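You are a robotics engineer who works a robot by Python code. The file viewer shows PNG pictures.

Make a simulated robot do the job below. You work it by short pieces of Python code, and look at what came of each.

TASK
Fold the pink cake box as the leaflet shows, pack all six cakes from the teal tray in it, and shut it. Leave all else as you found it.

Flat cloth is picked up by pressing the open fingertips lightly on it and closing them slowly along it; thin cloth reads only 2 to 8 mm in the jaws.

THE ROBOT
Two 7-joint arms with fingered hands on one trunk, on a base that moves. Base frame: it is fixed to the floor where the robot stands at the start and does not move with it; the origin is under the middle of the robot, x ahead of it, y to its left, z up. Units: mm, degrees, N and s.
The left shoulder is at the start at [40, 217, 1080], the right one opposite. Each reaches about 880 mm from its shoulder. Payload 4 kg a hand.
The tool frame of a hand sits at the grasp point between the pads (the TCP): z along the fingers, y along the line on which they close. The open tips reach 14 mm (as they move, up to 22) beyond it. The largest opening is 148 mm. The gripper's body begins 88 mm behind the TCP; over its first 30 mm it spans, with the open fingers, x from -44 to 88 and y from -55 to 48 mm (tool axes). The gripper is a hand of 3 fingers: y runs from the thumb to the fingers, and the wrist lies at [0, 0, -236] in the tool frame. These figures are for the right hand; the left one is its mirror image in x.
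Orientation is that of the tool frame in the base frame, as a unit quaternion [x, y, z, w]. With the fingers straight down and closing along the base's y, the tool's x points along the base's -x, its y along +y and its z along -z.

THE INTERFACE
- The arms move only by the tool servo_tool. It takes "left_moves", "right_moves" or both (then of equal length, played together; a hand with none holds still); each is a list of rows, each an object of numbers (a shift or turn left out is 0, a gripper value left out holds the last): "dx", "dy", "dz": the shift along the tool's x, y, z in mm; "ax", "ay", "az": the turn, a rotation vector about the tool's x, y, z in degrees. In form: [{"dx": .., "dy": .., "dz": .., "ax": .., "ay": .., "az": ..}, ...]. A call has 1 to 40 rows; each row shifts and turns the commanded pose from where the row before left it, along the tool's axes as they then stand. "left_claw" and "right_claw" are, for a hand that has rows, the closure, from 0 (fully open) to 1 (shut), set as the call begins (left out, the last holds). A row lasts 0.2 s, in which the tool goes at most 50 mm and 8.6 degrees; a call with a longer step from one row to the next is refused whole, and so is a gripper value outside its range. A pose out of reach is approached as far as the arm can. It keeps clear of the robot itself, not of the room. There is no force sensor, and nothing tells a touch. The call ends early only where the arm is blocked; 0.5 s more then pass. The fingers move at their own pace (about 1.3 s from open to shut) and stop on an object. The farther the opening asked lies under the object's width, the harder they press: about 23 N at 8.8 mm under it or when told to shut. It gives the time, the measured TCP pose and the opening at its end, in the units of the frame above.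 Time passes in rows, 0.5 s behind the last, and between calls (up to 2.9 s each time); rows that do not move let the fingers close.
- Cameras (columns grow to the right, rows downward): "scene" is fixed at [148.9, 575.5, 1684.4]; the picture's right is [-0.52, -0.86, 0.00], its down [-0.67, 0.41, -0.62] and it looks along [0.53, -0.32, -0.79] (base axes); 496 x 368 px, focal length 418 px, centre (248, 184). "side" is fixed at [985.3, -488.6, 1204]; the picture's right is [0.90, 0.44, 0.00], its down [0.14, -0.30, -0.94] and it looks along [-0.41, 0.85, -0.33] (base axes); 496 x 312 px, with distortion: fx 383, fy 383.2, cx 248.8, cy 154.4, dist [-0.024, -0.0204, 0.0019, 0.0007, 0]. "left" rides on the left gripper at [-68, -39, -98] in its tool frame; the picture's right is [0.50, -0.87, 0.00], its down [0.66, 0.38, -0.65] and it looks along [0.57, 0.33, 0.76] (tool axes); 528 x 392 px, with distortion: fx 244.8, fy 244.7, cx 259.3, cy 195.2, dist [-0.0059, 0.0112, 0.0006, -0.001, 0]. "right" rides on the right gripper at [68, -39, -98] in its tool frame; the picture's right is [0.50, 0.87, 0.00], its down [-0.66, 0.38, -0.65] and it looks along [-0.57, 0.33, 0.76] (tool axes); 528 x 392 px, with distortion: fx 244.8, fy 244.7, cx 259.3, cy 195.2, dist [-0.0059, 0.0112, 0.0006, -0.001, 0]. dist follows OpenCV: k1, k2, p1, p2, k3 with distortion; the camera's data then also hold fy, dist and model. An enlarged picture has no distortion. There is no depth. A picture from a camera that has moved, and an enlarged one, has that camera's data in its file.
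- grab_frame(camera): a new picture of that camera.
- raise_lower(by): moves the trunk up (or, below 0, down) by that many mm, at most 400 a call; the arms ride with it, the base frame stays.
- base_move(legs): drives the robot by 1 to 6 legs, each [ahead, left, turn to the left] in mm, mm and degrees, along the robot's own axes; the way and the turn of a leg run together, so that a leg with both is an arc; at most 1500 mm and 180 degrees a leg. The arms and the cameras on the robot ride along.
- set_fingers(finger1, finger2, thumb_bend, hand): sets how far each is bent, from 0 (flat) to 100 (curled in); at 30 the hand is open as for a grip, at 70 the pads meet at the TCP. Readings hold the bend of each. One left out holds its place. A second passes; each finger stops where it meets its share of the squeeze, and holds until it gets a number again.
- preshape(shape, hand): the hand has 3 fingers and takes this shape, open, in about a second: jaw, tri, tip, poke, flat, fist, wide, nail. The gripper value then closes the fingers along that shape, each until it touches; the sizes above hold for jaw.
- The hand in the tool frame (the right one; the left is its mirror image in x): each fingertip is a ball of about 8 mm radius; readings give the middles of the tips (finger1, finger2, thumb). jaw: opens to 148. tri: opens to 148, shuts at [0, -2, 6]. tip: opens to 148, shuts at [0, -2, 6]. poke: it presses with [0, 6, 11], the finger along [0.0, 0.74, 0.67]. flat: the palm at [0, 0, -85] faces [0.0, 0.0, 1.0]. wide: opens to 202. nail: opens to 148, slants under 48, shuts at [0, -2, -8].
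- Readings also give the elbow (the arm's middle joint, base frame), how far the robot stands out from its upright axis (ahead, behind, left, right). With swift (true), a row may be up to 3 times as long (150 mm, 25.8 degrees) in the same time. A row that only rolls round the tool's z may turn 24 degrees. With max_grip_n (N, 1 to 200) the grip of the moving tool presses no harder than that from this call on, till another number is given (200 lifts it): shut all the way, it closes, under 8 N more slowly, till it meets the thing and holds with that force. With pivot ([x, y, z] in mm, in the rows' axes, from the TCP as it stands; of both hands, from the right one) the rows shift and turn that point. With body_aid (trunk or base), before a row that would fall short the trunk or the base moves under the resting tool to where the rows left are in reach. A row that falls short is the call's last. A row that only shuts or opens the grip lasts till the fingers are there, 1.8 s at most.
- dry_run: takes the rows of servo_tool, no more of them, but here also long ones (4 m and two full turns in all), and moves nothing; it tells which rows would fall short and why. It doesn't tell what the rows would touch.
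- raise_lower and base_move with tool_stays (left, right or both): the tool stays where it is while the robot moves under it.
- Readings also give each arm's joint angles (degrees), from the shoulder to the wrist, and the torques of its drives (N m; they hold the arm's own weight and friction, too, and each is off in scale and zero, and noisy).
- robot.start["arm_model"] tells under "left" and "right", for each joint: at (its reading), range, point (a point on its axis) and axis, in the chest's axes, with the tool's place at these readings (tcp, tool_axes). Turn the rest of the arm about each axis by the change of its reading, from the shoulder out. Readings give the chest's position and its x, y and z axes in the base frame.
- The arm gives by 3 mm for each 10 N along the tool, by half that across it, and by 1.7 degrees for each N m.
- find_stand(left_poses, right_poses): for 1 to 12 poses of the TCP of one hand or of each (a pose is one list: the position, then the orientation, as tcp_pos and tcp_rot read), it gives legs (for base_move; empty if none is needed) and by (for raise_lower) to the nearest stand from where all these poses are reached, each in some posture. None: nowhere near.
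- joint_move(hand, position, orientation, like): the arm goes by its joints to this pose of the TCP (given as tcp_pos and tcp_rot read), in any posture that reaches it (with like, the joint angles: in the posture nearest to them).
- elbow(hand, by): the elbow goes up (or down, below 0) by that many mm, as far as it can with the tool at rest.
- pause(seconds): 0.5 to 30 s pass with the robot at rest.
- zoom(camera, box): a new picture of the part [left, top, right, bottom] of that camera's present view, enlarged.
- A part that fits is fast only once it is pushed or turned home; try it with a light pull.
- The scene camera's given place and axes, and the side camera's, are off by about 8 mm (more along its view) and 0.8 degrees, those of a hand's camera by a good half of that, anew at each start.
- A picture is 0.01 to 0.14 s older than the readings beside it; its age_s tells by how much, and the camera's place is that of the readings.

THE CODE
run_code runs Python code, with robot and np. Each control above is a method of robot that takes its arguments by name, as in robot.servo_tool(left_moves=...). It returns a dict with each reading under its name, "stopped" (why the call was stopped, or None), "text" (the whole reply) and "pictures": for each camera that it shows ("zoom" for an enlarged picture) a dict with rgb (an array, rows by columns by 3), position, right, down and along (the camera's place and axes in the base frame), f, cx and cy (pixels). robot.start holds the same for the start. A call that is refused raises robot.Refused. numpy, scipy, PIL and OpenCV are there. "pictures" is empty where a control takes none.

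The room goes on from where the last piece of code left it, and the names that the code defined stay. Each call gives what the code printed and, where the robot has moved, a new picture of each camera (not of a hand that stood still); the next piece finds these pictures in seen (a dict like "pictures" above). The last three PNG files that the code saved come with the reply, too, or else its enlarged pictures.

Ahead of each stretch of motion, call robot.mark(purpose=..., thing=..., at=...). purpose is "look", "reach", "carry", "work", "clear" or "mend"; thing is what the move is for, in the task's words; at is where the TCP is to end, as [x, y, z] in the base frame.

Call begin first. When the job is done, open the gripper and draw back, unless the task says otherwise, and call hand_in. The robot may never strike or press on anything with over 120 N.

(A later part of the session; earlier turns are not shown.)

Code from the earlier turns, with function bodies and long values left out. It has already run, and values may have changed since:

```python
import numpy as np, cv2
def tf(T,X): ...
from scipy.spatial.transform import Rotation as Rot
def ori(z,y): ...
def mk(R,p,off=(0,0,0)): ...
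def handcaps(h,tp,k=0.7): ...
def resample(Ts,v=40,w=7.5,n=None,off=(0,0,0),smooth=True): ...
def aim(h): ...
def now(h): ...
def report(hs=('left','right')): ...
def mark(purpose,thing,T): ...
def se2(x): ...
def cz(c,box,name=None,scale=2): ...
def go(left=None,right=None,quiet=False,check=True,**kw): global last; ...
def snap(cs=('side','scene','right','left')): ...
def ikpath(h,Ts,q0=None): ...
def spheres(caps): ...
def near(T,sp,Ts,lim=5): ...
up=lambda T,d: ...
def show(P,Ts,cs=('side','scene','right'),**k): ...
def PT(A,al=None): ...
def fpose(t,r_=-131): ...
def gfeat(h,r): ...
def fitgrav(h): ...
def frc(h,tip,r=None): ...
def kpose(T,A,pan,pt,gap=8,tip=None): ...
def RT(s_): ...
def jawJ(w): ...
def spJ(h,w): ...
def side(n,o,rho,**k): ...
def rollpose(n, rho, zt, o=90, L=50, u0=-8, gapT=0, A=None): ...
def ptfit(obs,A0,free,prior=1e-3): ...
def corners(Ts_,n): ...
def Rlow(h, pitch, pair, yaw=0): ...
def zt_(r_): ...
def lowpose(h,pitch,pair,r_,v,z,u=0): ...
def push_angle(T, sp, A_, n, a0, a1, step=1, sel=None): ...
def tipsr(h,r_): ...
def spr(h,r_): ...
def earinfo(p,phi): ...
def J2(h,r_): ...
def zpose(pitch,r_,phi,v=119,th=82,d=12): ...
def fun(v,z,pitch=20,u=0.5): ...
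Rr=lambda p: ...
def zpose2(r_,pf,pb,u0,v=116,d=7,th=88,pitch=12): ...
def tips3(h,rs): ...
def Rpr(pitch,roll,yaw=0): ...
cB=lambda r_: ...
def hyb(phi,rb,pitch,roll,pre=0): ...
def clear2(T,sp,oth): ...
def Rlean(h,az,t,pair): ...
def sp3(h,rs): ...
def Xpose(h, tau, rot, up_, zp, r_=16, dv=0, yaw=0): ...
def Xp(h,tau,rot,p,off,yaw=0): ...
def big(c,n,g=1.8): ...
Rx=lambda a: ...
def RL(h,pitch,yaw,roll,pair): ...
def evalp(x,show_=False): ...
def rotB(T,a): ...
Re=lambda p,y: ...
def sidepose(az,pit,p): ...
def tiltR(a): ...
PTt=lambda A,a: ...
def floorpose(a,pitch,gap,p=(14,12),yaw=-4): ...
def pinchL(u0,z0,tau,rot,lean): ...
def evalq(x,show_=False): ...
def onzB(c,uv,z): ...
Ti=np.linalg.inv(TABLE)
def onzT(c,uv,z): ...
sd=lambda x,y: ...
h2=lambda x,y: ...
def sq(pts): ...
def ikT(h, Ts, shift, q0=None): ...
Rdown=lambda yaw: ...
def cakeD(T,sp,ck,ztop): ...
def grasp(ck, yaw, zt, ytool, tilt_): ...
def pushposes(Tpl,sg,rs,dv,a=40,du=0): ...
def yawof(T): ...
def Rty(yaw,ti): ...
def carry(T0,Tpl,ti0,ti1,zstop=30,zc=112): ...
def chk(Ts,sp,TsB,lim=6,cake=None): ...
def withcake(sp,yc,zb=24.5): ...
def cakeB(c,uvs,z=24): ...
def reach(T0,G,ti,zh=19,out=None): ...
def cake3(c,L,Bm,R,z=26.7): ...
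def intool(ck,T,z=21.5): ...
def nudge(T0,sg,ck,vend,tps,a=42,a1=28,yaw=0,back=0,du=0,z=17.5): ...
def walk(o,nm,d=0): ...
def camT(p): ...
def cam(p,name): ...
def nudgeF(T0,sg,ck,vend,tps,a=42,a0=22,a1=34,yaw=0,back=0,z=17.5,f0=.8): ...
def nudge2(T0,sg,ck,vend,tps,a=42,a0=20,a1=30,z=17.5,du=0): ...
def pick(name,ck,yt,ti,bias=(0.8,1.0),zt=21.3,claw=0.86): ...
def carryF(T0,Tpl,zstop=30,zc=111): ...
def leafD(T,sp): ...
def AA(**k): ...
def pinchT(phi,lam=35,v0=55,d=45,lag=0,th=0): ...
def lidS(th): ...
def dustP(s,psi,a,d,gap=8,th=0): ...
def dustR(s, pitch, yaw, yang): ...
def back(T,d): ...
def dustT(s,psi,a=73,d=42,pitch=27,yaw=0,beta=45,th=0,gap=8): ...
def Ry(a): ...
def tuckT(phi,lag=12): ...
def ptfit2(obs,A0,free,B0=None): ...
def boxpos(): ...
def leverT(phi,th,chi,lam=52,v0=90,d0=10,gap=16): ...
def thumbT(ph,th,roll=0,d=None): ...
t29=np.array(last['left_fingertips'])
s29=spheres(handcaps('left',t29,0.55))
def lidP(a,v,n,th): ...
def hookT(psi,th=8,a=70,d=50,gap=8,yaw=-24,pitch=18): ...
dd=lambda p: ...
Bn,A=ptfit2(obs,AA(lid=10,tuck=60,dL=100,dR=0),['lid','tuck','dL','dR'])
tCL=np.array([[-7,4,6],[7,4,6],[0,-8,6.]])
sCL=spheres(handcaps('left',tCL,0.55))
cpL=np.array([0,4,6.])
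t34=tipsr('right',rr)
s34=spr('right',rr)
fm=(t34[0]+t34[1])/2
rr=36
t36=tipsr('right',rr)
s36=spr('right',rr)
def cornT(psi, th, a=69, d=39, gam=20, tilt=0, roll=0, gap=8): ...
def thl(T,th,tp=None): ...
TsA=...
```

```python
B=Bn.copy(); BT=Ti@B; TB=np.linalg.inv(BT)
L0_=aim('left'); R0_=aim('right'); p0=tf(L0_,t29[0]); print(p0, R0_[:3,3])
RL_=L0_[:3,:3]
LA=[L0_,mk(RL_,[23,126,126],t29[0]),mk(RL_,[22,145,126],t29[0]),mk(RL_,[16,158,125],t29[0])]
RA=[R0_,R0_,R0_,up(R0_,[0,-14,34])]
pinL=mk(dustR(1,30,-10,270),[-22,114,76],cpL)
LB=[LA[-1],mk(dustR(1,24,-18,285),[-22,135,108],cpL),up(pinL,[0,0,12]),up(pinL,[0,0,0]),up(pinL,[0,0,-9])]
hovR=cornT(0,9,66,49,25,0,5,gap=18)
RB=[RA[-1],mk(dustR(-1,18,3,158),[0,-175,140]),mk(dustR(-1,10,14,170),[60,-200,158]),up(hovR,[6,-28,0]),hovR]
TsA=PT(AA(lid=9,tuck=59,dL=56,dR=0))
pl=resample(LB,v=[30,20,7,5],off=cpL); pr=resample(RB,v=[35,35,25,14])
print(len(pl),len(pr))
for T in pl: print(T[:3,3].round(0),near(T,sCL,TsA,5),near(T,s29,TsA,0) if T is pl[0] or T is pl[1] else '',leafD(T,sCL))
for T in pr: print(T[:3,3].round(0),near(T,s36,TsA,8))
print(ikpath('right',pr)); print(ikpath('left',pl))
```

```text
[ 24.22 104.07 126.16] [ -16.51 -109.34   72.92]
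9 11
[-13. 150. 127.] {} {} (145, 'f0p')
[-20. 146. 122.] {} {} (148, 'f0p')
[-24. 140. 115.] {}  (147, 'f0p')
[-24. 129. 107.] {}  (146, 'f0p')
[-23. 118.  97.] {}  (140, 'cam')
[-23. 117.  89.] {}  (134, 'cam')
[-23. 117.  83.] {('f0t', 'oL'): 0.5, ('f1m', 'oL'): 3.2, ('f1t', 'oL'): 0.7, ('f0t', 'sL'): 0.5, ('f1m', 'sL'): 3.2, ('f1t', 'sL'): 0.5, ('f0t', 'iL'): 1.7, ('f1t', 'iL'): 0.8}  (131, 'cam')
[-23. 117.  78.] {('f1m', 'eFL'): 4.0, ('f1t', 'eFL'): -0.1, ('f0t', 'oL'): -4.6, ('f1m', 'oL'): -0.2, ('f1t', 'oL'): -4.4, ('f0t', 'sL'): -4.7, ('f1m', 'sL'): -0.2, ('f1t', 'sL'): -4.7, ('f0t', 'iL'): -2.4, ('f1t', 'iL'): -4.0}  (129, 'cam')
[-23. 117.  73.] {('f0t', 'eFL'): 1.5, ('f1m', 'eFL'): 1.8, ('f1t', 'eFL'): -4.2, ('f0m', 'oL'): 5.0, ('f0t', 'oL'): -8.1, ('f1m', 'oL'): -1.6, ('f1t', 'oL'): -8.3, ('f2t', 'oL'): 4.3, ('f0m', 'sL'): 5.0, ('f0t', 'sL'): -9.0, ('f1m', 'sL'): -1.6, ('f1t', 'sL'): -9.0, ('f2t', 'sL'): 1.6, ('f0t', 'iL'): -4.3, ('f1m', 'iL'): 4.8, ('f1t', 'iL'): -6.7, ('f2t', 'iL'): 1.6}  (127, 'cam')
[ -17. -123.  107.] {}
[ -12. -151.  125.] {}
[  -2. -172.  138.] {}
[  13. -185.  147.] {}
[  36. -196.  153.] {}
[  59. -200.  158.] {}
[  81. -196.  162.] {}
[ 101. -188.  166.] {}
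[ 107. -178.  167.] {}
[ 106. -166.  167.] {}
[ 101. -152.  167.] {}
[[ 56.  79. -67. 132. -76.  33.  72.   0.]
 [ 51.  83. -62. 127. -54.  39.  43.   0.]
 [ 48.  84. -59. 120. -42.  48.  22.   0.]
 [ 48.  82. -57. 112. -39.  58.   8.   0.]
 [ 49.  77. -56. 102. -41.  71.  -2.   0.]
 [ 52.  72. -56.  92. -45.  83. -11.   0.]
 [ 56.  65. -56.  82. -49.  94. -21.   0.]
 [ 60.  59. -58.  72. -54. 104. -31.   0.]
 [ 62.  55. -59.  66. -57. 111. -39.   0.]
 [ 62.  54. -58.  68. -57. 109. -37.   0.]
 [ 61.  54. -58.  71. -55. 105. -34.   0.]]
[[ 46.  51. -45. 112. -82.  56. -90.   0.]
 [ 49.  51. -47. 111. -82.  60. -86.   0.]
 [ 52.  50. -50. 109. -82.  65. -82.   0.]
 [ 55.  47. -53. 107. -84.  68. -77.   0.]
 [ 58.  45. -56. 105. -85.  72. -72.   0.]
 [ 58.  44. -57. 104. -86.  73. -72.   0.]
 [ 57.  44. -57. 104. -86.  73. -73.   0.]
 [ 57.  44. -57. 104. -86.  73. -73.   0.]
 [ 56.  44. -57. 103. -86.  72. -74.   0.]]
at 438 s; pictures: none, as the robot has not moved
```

```python
pa=resample(LA,v=10,n=6,off=t29[0]); n=len(pa)-1
ra=[R0_]*(n-2)+[up(R0_,[0,-1,9]),up(R0_,[0,-6,22]),RA[-1]]
mark('clear','left dust flap of the cake box',pa[-1])
go(left=pa,right=ra,quiet=True)
pr=resample(RB,v=[35,35,25,14]); pl=resample(LB,v=[30,20,7,5],off=cpL,n=len(pr)-1)
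mark('reach','right dust flap of the cake box',pr[-1])
go(left=pl,right=pr,left_claw=1.0,right_claw=1-2*(36-8)/148)
P=snap()
A=AA(lid=9,tuck=59,dL=56,dR=0)
print(frc('left',cpL))
show(P,PT(A),('side','scene','right'))
```

```text
t 442.7
left tcp [-22.8 115.5  77.5] off aim [-0.2 -1.7  4.1] [-0.1 -0.3  0.3] w 0.0 bend [71.0, 71.0, 70.0]
   tips [[-17.1, 111.9, 75.4], [-27.0, 109.2, 74.0], [-21.4, 106.0, 81.5]] q [56.8, 44.9, -57.8, 105.1, -85.7, 70.9, -72.3] 
   tq [10.07, 4.78, 4.06, 1.01, -0.59, 0.5, -0.12] tool tips [[-4.9, -0.4, 5.0], [5.3, 0.3, 6.5], [0.3, -8.2, 6.4]]
right tcp [ 103.2 -154.2  167.2] off aim [ 1.9 -2.5  0.5] [0.  0.1 0.4] w 54.0 bend [55.0, 55.0, 55.0]
   tips [[87.6, -156.7, 134.9], [81.5, -155.0, 197.7], [134.3, -133.3, 169.6]] q [58.6, 53.1, -53.1, 70.9, -58.6, 106.5, -33.2] 
   tq [15.65, 6.45, 6.23, 1.7, 1.23, 0.36, -0.14] tool tips [[31.1, 16.9, 6.5], [-32.0, 18.3, 6.5], [-0.7, -37.1, 5.6]]
[0.7 0.3 7.8]
at 443 s; pictures: scene, right, left, side, a.png, b.png, c.png
```

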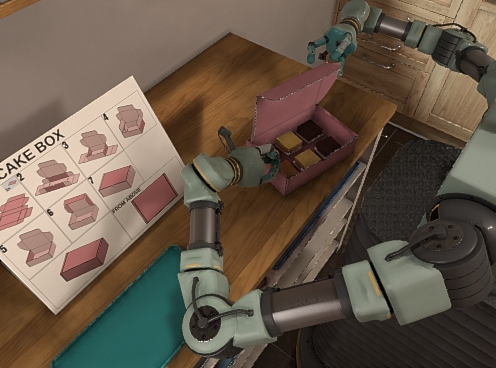

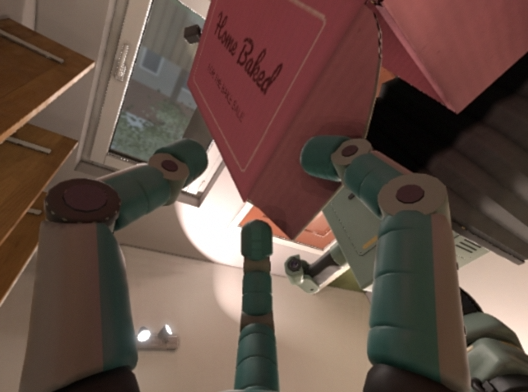

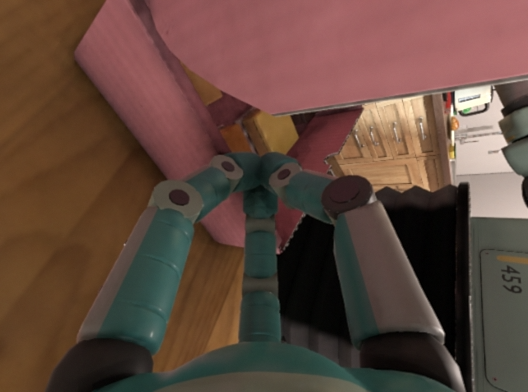

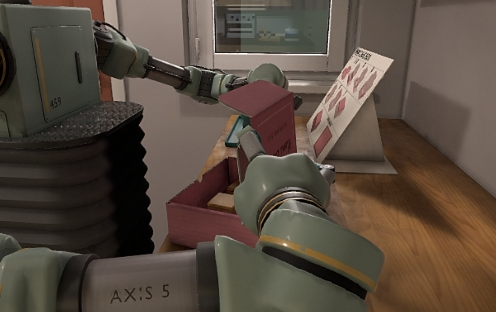

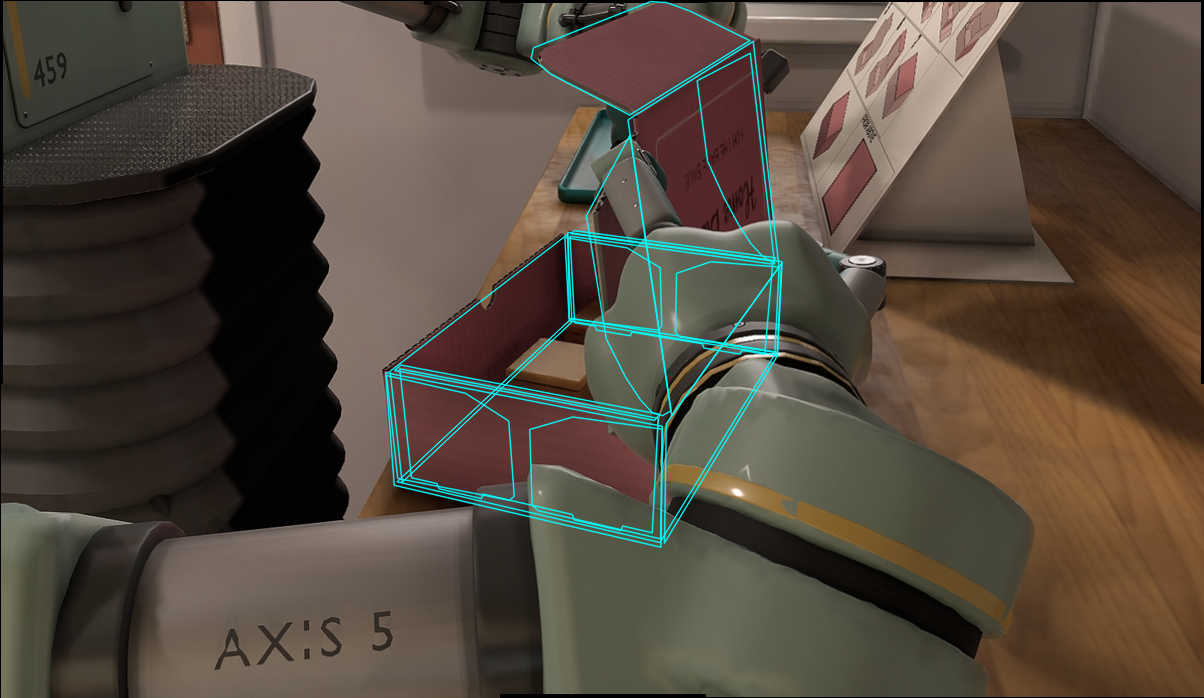

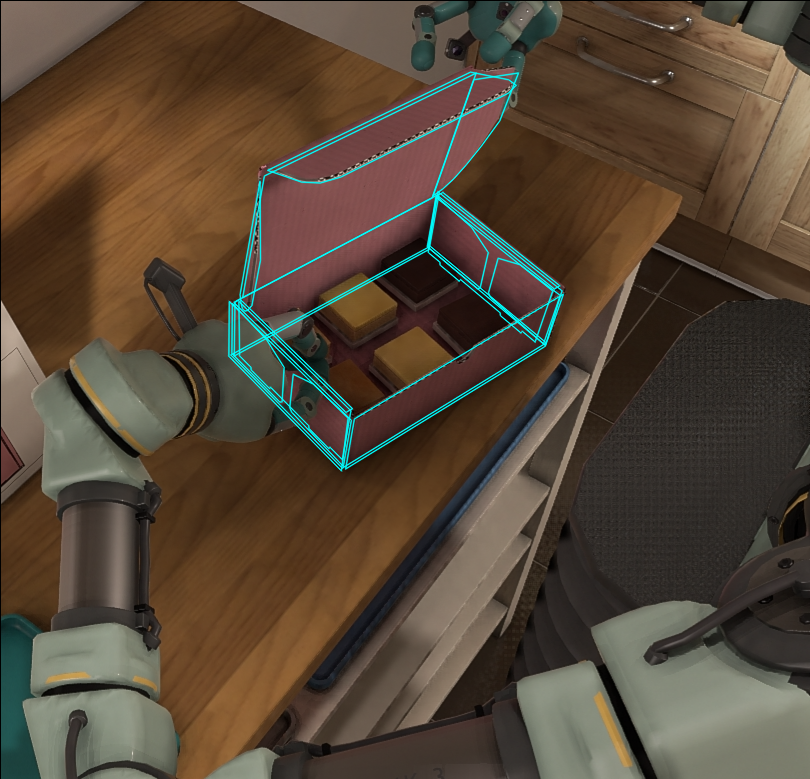

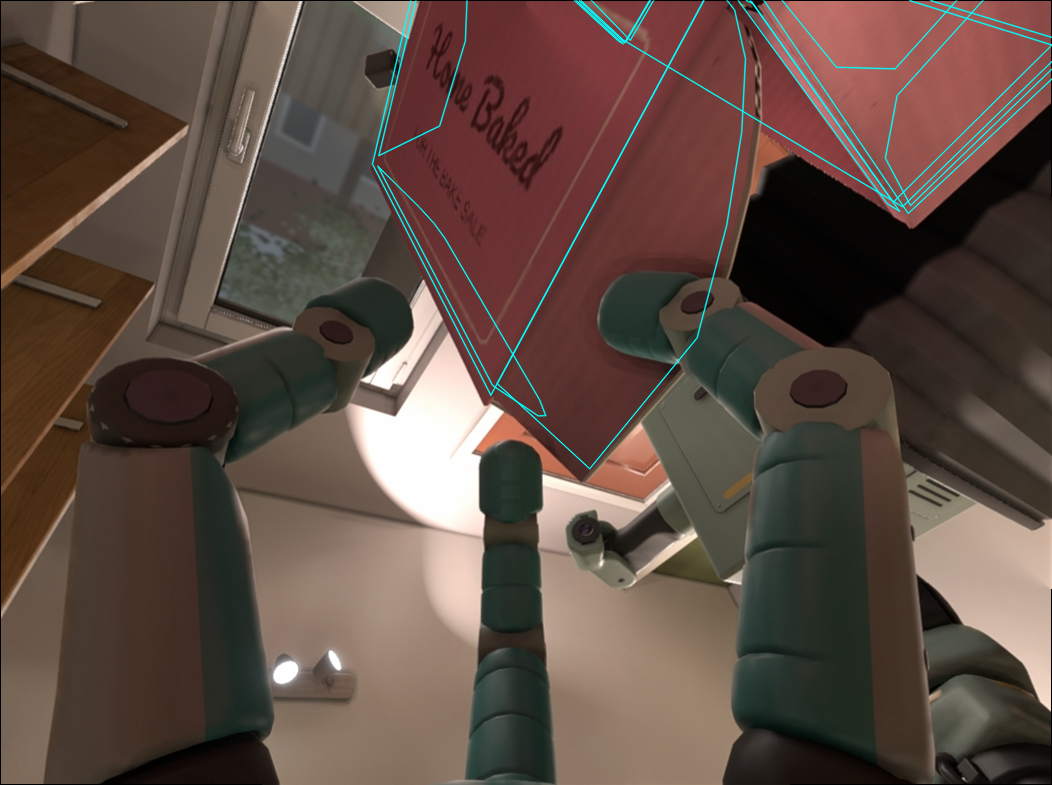

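```python
keys=[(0,8.5,48,25,5),(15,13,46.5,25,4),(30,16,45,25,3),(45,15.5,43,25,2),(60,14,41.5,24,1),(80,12,40,23,0),(102,10.5,39.5,22,0)]
offR=np.array([-1.0,2.0,-0.3])
Ts=[aim('right')]+[up(cornT(p,t,67,d,g,-2,r),offR) for p,t,d,g,r in keys]
for (p,t,d,g,r),T in zip(keys,Ts[1:]): 
    Tt=up(T,-offR); print(p,tf(Tt,t36[0]).round(1),thl(Tt,t)[2],near(Tt,s36,PT(AA(lid=t,tuck=59,dL=50,dR=p)),4))
pr=resample(Ts,v=7.5,off=t36[0]); n=len(pr)-1
L0_=aim('left'); L1_=up(L0_,[0,1.5,-5.5])
pl=[L0_,up(L0_,[0,1,-3])]+[L1_]*(n-1)
mark('work','right dust flap of the cake box',pr[-1])
go(left=pl,right=pr)
P=snap()
A=AA(lid=11,tuck=59,dL=50,dR=103)
print(frc('left',cpL),frc('right',t36[0]))
show(P,PT(A),('side','scene','right'))
```

```text
0 [  75.5 -154.   133.7] [93.0, -131.0, 60.0] {('f0m', 'dR'): 2.5, ('f0t', 'dR'): -0.0}
15 [  58.1 -153.4  130.6] [94.0, -131.0, 47.0] {('f0t', 'dR'): 0.0}
30 [  43.8 -149.7  126.5] [95.0, -127.0, 35.0] {('f0t', 'dR'): 0.0}
45 [  35.3 -143.1  124.2] [96.0, -121.0, 25.0] {('f0t', 'dR'): 0.0, ('f1t', 'dR'): 3.1}
60 [  29.5 -135.   123.5] [97.0, -114.0, 18.0] {('f0t', 'dR'): 0.0, ('f1t', 'dR'): 2.6}
80 [  25.2 -122.3  123.7] [98.0, -102.0, 11.0] {('f2t', 'lid'): 2.9, ('f0t', 'dR'): -0.0, ('f1t', 'dR'): 2.3, ('f2t', 'dR'): 3.5}
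102 [  23.9 -107.1  124.5] [98.0, -88.0, 8.0] {('f2t', 'lid'): 0.4, ('f0t', 'dR'): -0.0, ('f1t', 'dR'): 2.0}
t 445.8
left tcp [-22.4 116.3  77.3] off aim [ 0.1 -2.4  9.4] [-0.3 -0.1 -0.1] w 0.0 bend [72.0, 72.0, 70.0]
   tips [[-16.1, 112.6, 75.7], [-26.4, 111.1, 75.7], [-21.0, 104.8, 81.6]] q [56.7, 45.0, -57.8, 104.4, -85.0, 71.4, -73.6] 
   tq [8.45, 5.39, 1.37, -0.36, -2.15, 0.37, -0.03] tool tips [[-5.6, -0.9, 4.9], [4.8, -0.8, 4.6], [0.6, -9.5, 7.9]]
right tcp [  37.6 -109.   157.6] off aim [ 1.3 -4.1 -0.5] [-0.1 -0.5  0.2] w 53.9 bend [55.0, 55.0, 55.0]
   tips [[25.4, -108.7, 123.8], [12.8, -110.9, 185.6], [69.1, -89.8, 164.6]] q [46.5, 57.4, -47.0, 94.6, -49.4, 81.0, -26.4] 
   tq [12.43, 6.08, 5.87, 3.64, 1.02, 0.56, -0.07] tool tips [[31.1, 16.9, 6.2], [-32.0, 18.3, 6.5], [-0.7, -37.1, 5.6]]
[-1.8  0.5 15.4] [ 3.6 -3.3  0.8]
at 446 s; pictures: scene, right, side, a.png, b.png, c.png
```

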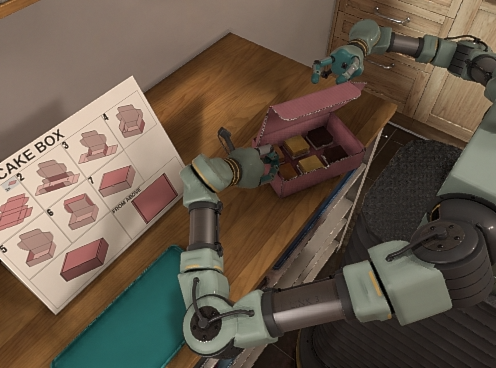

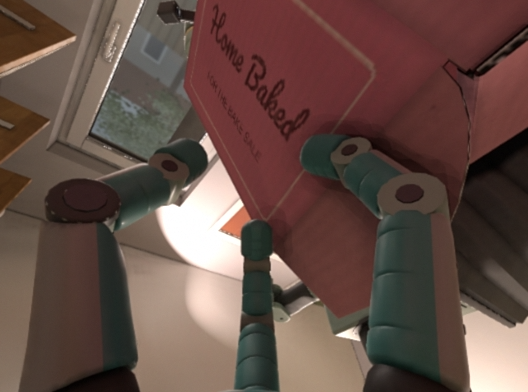

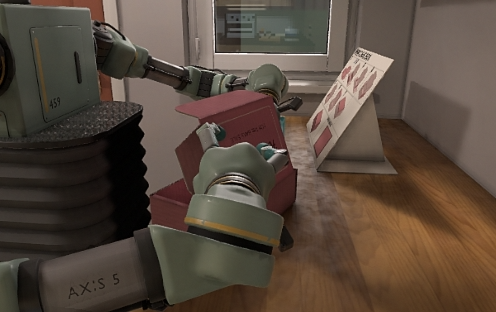

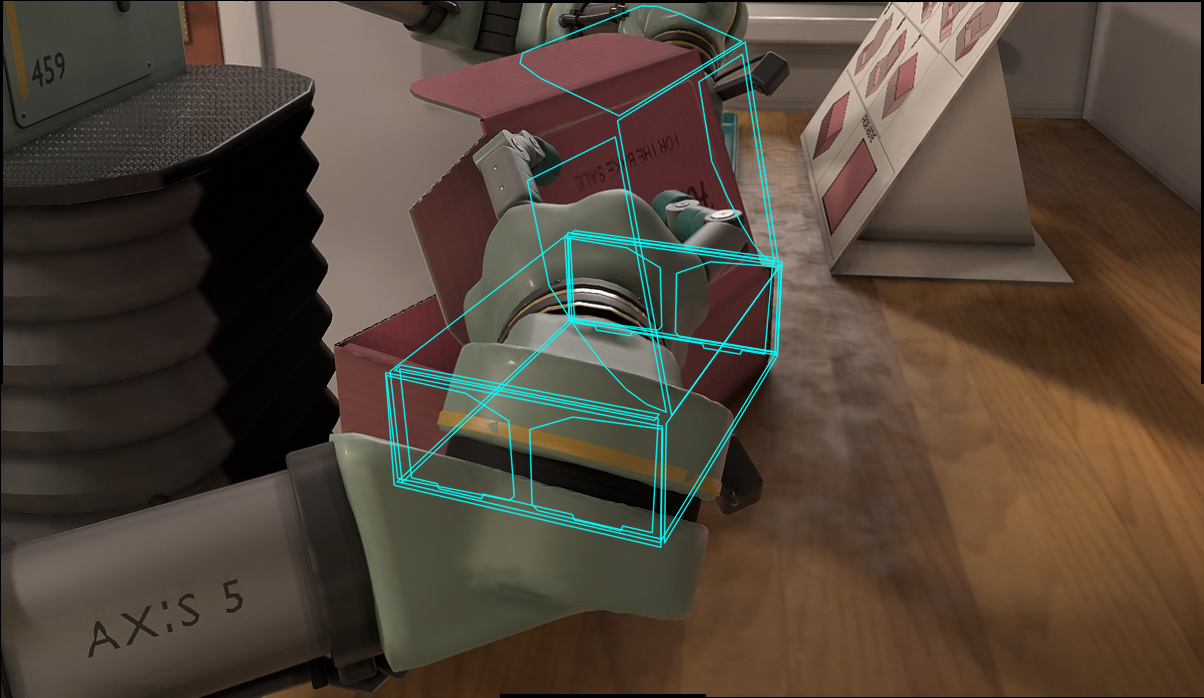

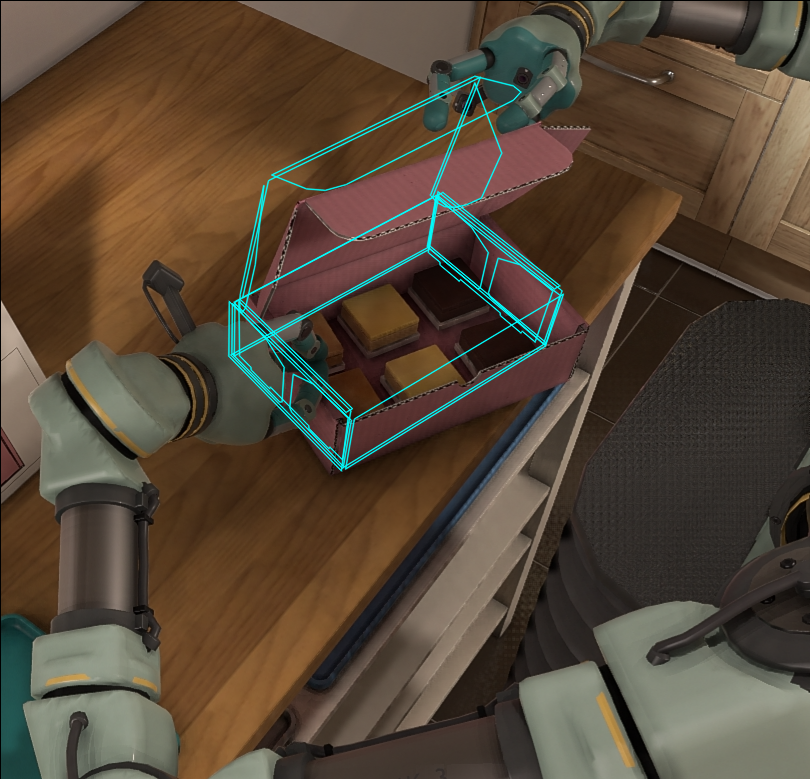

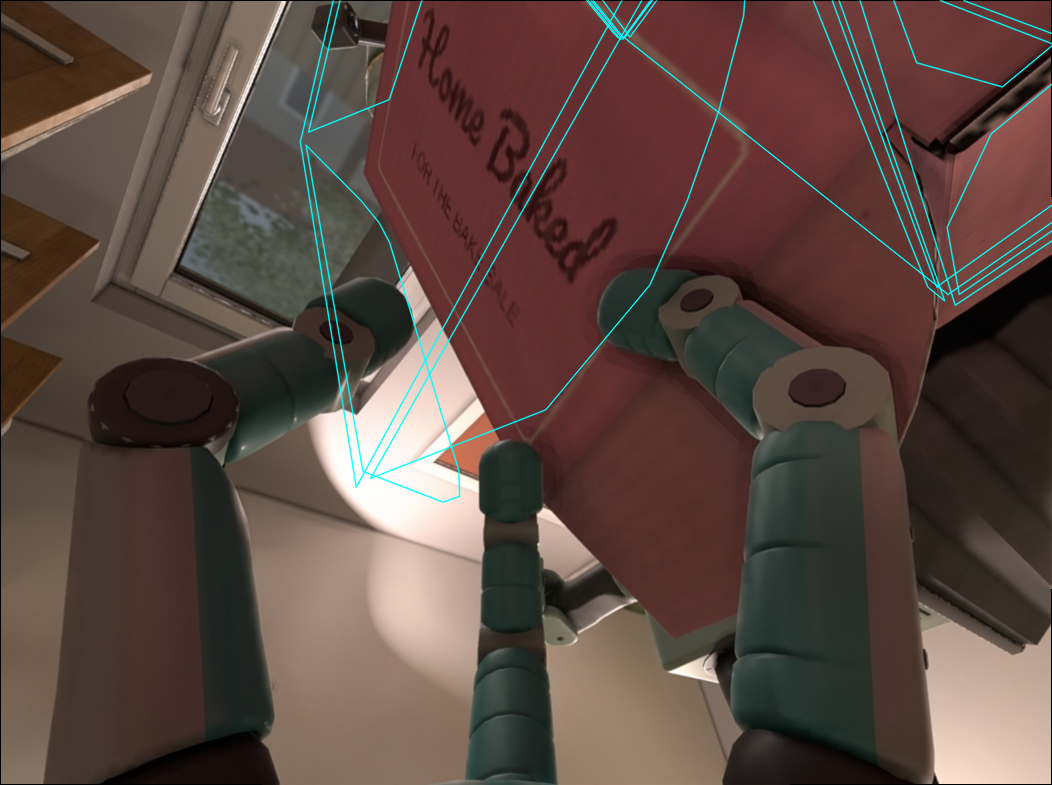

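```python
obs=[(P['side'],'front',(-143,-114),(337,345)),(P['side'],'lid',(291,-106),(485,121)),(P['side'],'lid',(291,106),(699,50)),(P['side'],'dR',(264,-164),(411,210)),(P['side'],'tuck',(347,-95.5),(412,88)),(P['side'],'back',(143.5,114),(777,264)),
(P['scene'],'front',(-143,114),(340,421)),(P['scene'],'front',(-76,114),(335,472)),(P['scene'],'front',(-143,-114),(587,328)),(P['scene'],'front',(-76,-114),(570,378)),(P['scene'],'lid',(291,106),(299,203)),(P['scene'],'lid',(291,-106),(538,126)),(P['scene'],'dR',(264,-164),(590,130)),
(P['right'],'dR',(264,-164),(676,637)),(P['right'],'lid',(291,106),(365,175)),(P['right'],'back',(143.5,-114),(935,150))]
Bn,A=ptfit2(obs,AA(lid=22,tuck=59,dL=55,dR=20),['lid','tuck','dR'],B0=B@se2([-20,3,-10]))
Dd=np.linalg.inv(B)@Bn; D=Ti@Bn; print('table',D[:2,3].round(1),np.degrees(np.arctan2(D[1,0],D[0,0])))
print('corners',tf(D,[[-77,-118,0],[77,-118,0],[-77,118,0],[77,118,0]]).round(0))
TsD={k:Dd@v for k,v in PT(A).items()}
show(P,TsD,('side','scene','right'))
print(near(now('right'),s36,TsD,8))
```

```text
dB [-0.1 -5.4 -0.4] {'lid': 20.9, 'tuck': 59.4, 'dR': 5.1} res [[0.8, 1.8], [-1.1, 2.0], [-1.2, 1.9], [-0.1, 2.2], [-1.9, -0.1], [-4.3, 5.0], [1.9, 1.6], [-0.2, 0.6], [-0.9, 0.6], [-3.1, 1.9], [-0.4, -0.7], [1.8, -2.5], [-0.5, -2.3], [0.4, -2.1], [-4.4, -6.2], [1.4, -8.2]]
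table [-55.  -19.7] -26.933348203438957
corners [[-177.  -90.    0.]
 [ -40. -160.    0.]
 [ -70.  120.    0.]
 [  67.   51.    0.]]
{('f0m', 'lid'): 0.8, ('f0t', 'lid'): -0.1, ('f0m', 'dR'): -0.7, ('f0t', 'dR'): 0.4}
at 446 s; pictures: a.png, b.png, c.png
```

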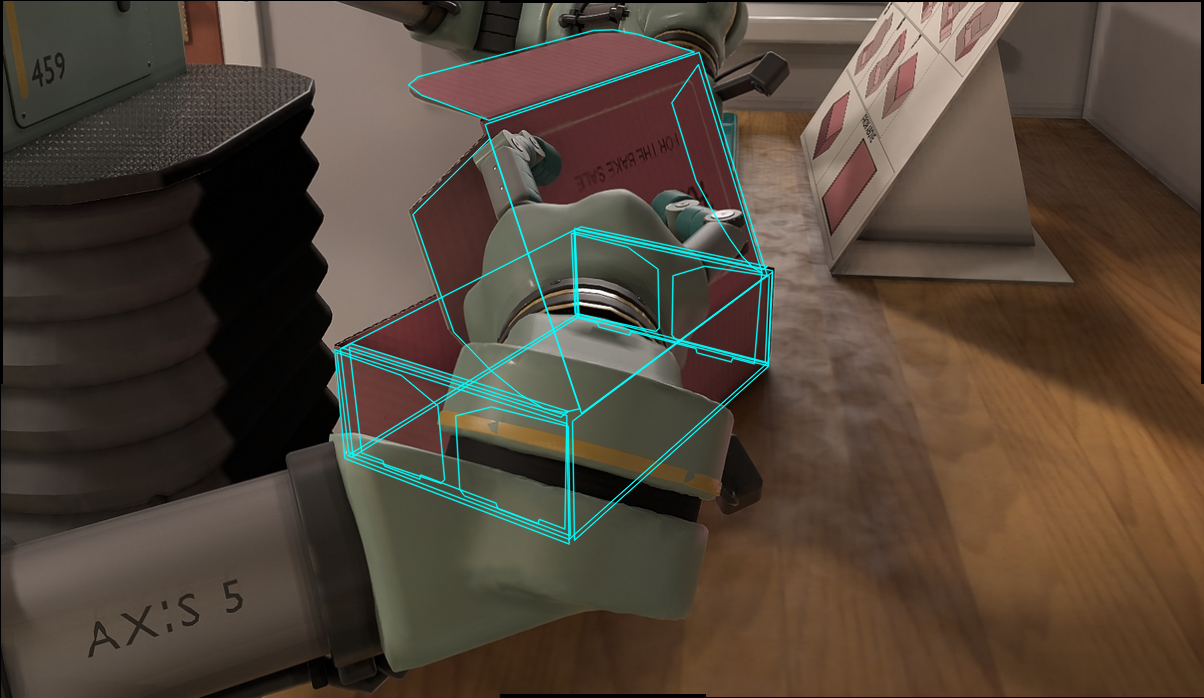

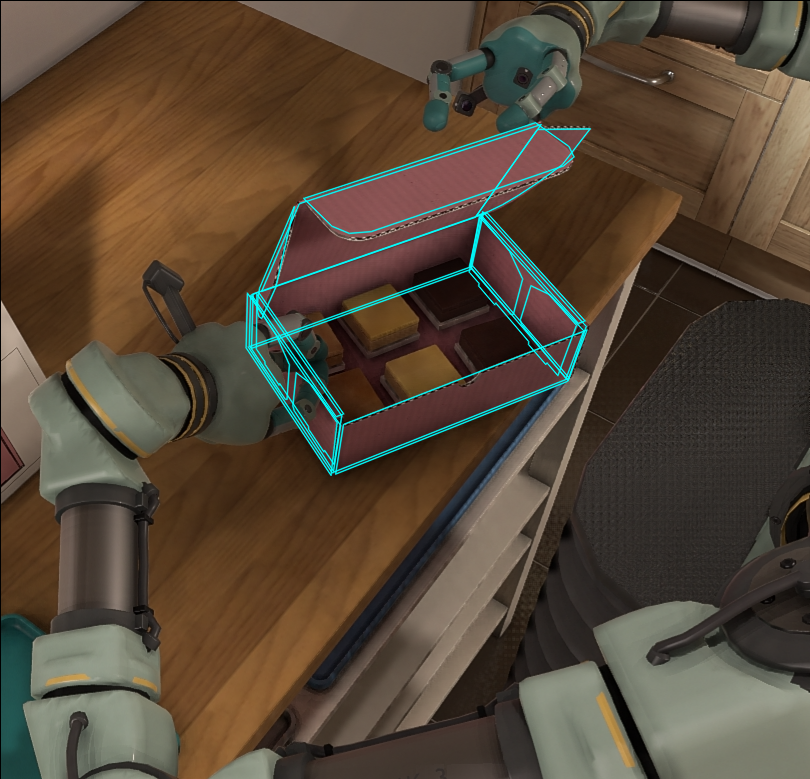

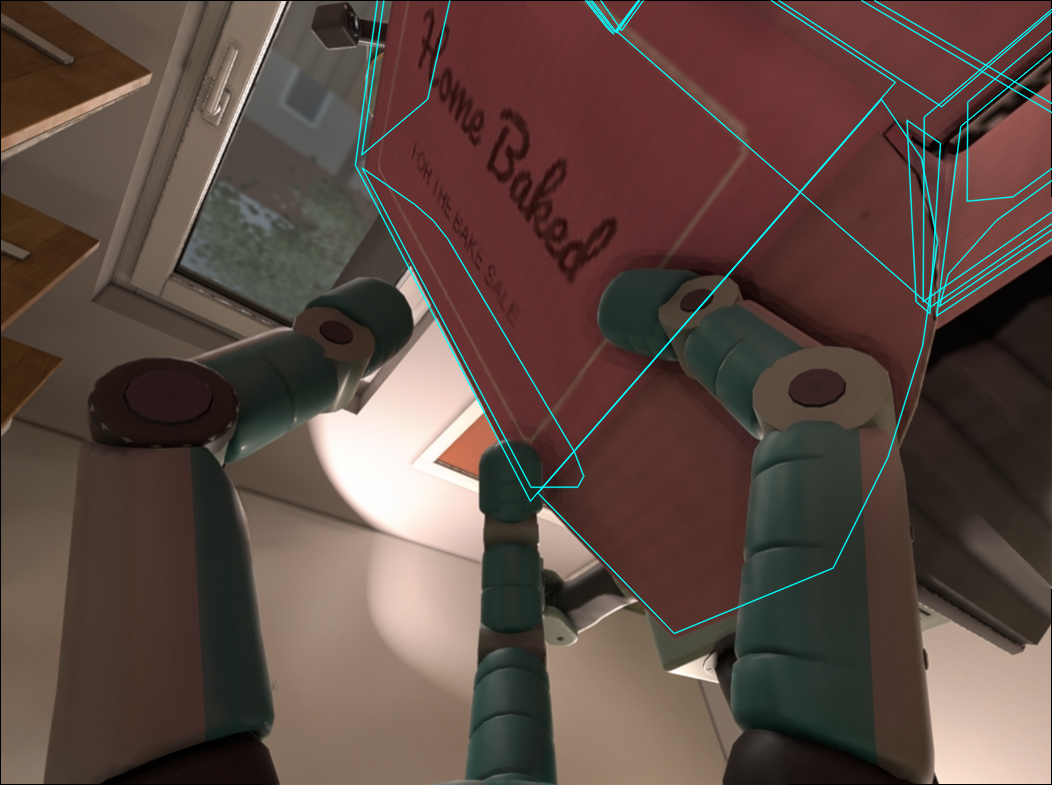

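```python
z1=cz('right',[400,20,528,200],'a.png')
z2=cz('scene',[230,80,310,170],'b.png')
z3=cz('left',[0,0,400,260],'c.png')
print(B[:3,:3].round(2))
```

```text
[[ 1.   -0.08  0.  ]
 [ 0.08  1.    0.  ]
 [ 0.    0.    1.  ]]
at 446 s; pictures: a.png, b.png, c.png
```

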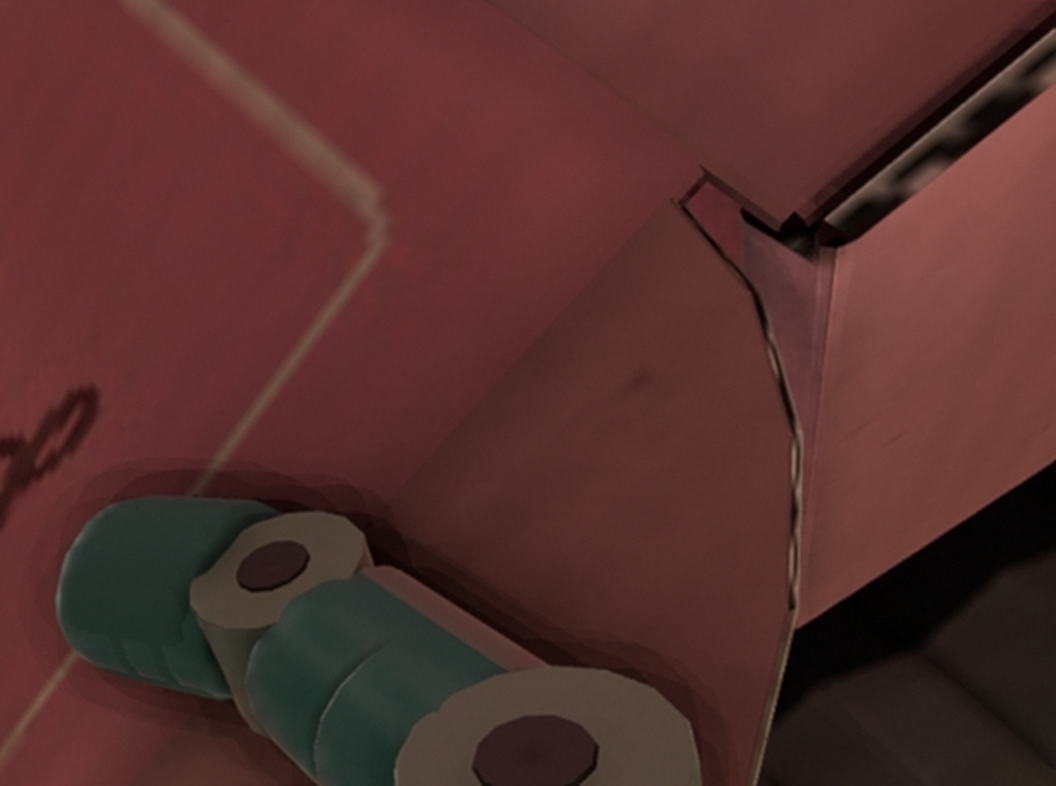

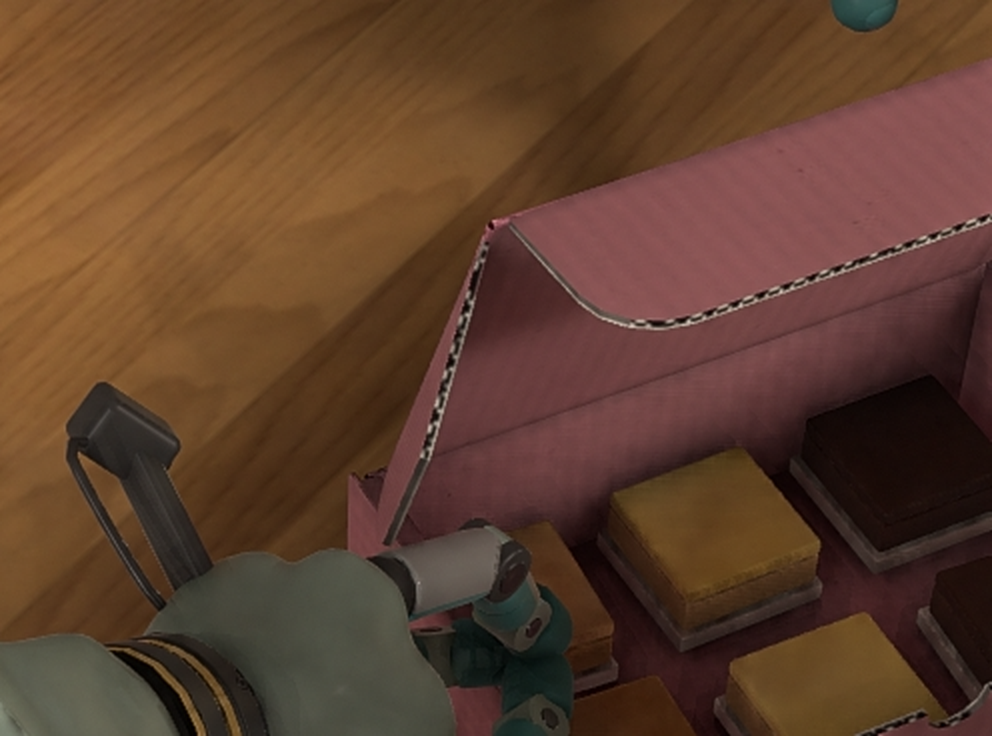

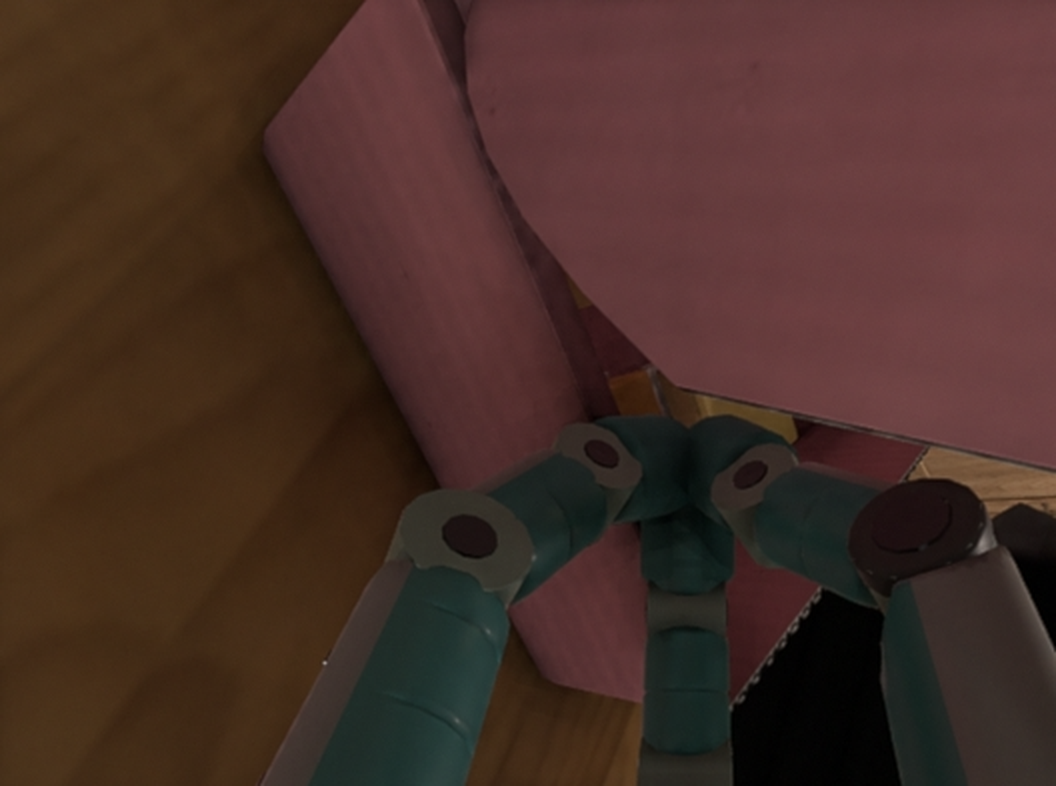

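```python
B=Bn.copy(); BT=Ti@B; TB=np.linalg.inv(BT)
report()
def pinT(psi,th,a=74,d=45,gam=0,tilt=0,dn=0):
    Lr=PT(AA(lid=th))['lid'][:3,:3]; ea=Lr[:,0]; ev=Lr[:,1]; en=-Lr[:,2]
    g=np.radians(gam); z=ev*np.cos(g)-en*np.sin(g); y=-en*np.cos(g)-ev*np.sin(g)
    t=np.radians(tilt); z=z*np.cos(t)-ea*np.sin(t)
    return mk(ori(z,y),dustP(-1,psi,a,d,-1.5+dn,th),[0,-2,6])
R0_=aim('right'); print(thl(now('right'),21))
T1_=pinT(3,11,74,48,3,0,-3)
en=-PT(AA(lid=15))['lid'][:3,2]
RB=[R0_,up(R0_,en*17+[0,-25,0]),mk(pinT(3,11,74,48,14)[:3,:3],tf(T1_,[0,0,0])+en*32+[0,-22,5]),mk(pinT(3,11,74,48,8)[:3,:3],tf(T1_,[0,0,0])+en*10+[0,-30,2]),back(T1_,20),T1_]
pr=resample(RB,v=[16,22,16,10,9])
for i,T in enumerate(pr): print(T[:3,3].round(0),near(T,s36,PT(AA(lid=21 if i==0 else 11,tuck=59,dL=50,dR=3)),8))
print(ikpath('right',pr))
```

```text
left tcp [-22.7 116.4  77.3] off aim [ 0.6 -2.3  9.4] [-0.2 -0.2 -0.1] w 0.0 bend [72.0, 72.0, 70.0]
   tips [[-15.8, 113.9, 75.7], [-25.7, 110.6, 75.7], [-19.3, 105.3, 81.6]] q [56.7, 45.0, -57.8, 104.4, -85.0, 71.4, -73.6] 
   tq [8.45, 5.39, 1.37, -0.36, -2.15, 0.37, -0.03] tool tips [[-5.6, -0.9, 4.9], [4.8, -0.8, 4.6], [0.6, -9.5, 7.9]]
right tcp [ 76.9 -94.4 157.6] off aim [ 2.  -3.8 -0.5] [-0.  -0.5  0.2] w 53.9 bend [55.0, 55.0, 55.0]
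   tips [[64.9, -96.3, 123.8], [52.9, -100.7, 185.6], [104.4, -69.8, 164.6]] q [46.5, 57.4, -47.0, 94.6, -49.4, 81.0, -26.4] 
   tq [12.43, 6.08, 5.87, 3.64, 1.02, 0.56, -0.07] tool tips [[31.1, 16.9, 6.2], [-32.0, 18.3, 6.5], [-0.7, -37.1, 5.6]]
[[58.0, -97.0, 8.0], [119.0, -101.0, 20.0], [81.0, -70.0, 59.0]]
[ 75. -91. 158.] {('f0m', 'lid'): -2.8, ('f0t', 'lid'): -2.0, ('f0m', 'dR'): -3.2, ('f0t', 'dR'): -1.5}
[  86. -101.  161.] {('f0m', 'lid'): 6.2, ('f0t', 'lid'): -1.1, ('f1t', 'lid'): 1.0, ('f0m', 'dR'): 0.4, ('f0t', 'dR'): -0.8, ('f1m', 'dR'): 3.2, ('f1t', 'dR'): 0.9}
[  91. -115.  163.] {('f0m', 'dR'): 6.7, ('f0t', 'dR'): 5.1, ('f1t', 'dR'): 7.2}
[  91. -134.  161.] {('f0m', 'dR'): 5.6, ('f0t', 'dR'): 5.3, ('f1t', 'dR'): 6.7}
[  89. -158.  157.] {('f0t', 'dR'): 4.5, ('f1t', 'dR'): 5.2}
[  87. -178.  152.] {('f1t', 'dR'): 7.9}
[  80. -186.  147.] {}
[  65. -190.  142.] {}
[  58. -185.  138.] {}
[  56. -177.  137.] {}
[  55. -169.  137.] {}
[  55. -160.  137.] {}
[[ 47.  57. -47.  94. -49.  81. -26.   0.]
 [ 48.  57. -47.  91. -50.  84. -28.   0.]
 [ 47.  58. -47.  90. -50.  87. -29.   0.]
 [ 43.  64. -44.  95. -45.  80. -29.   0.]
 [ 36.  70. -42. 100. -39.  73. -30.   0.]
 [ 29.  76. -40. 104. -31.  66. -34.   0.]
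 [ 23.  80. -39. 109. -22.  58. -40.   0.]
 [ 16.  85. -39. 114. -11.  52. -49.   0.]
 [ 13.  86. -39. 118.  -3.  46. -55.   0.]
 [ 12.  86. -39. 120.   1.  42. -57.   0.]
 [ 14.  84. -39. 121.  -0.  40. -55.   0.]
 [ 15.  83. -40. 121.  -2.  38. -52.   0.]]
at 446 s; pictures: none, as the robot has not moved
```

```python
RB=[R0_,up(R0_,en*22+[0,-22,0]),mk(pinT(3,11,74,48,14)[:3,:3],tf(T1_,[0,0,0])+en*36+[0,-20,5]),mk(pinT(3,11,74,48,8)[:3,:3],tf(T1_,[0,0,0])+en*10+[0,-30,2]),back(T1_,20),back(T1_,3)]
pr=resample(RB,v=[16,22,16,10,9])
mark('mend','right dust flap of the cake box',pr[-1])
go(right=pr)
P=snap()
A=AA(lid=11,tuck=59,dL=50,dR=3)
show(P,PT(A),('side','scene','right'))
```

```text
t 448.5
right tcp [  53.9 -164.4  135.2] off aim [-1.1 -1.5 -2.1] [ 0.2 -0.1  0.3] w 54.4 bend [55.0, 55.0, 55.0]
   tips [[42.4, -159.3, 101.9], [29.5, -159.0, 163.1], [89.8, -156.6, 143.0]] q [8.1, 83.3, -32.9, 121.4, -2.6, 39.1, -52.8] 
   tq [7.72, 12.86, 5.84, 1.52, 0.55, 0.51, -0.19] tool tips [[30.5, 17.4, 5.9], [-32.0, 18.3, 6.5], [-0.7, -37.1, 5.6]]
at 449 s; pictures: scene, right, side, a.png, b.png, c.png
```

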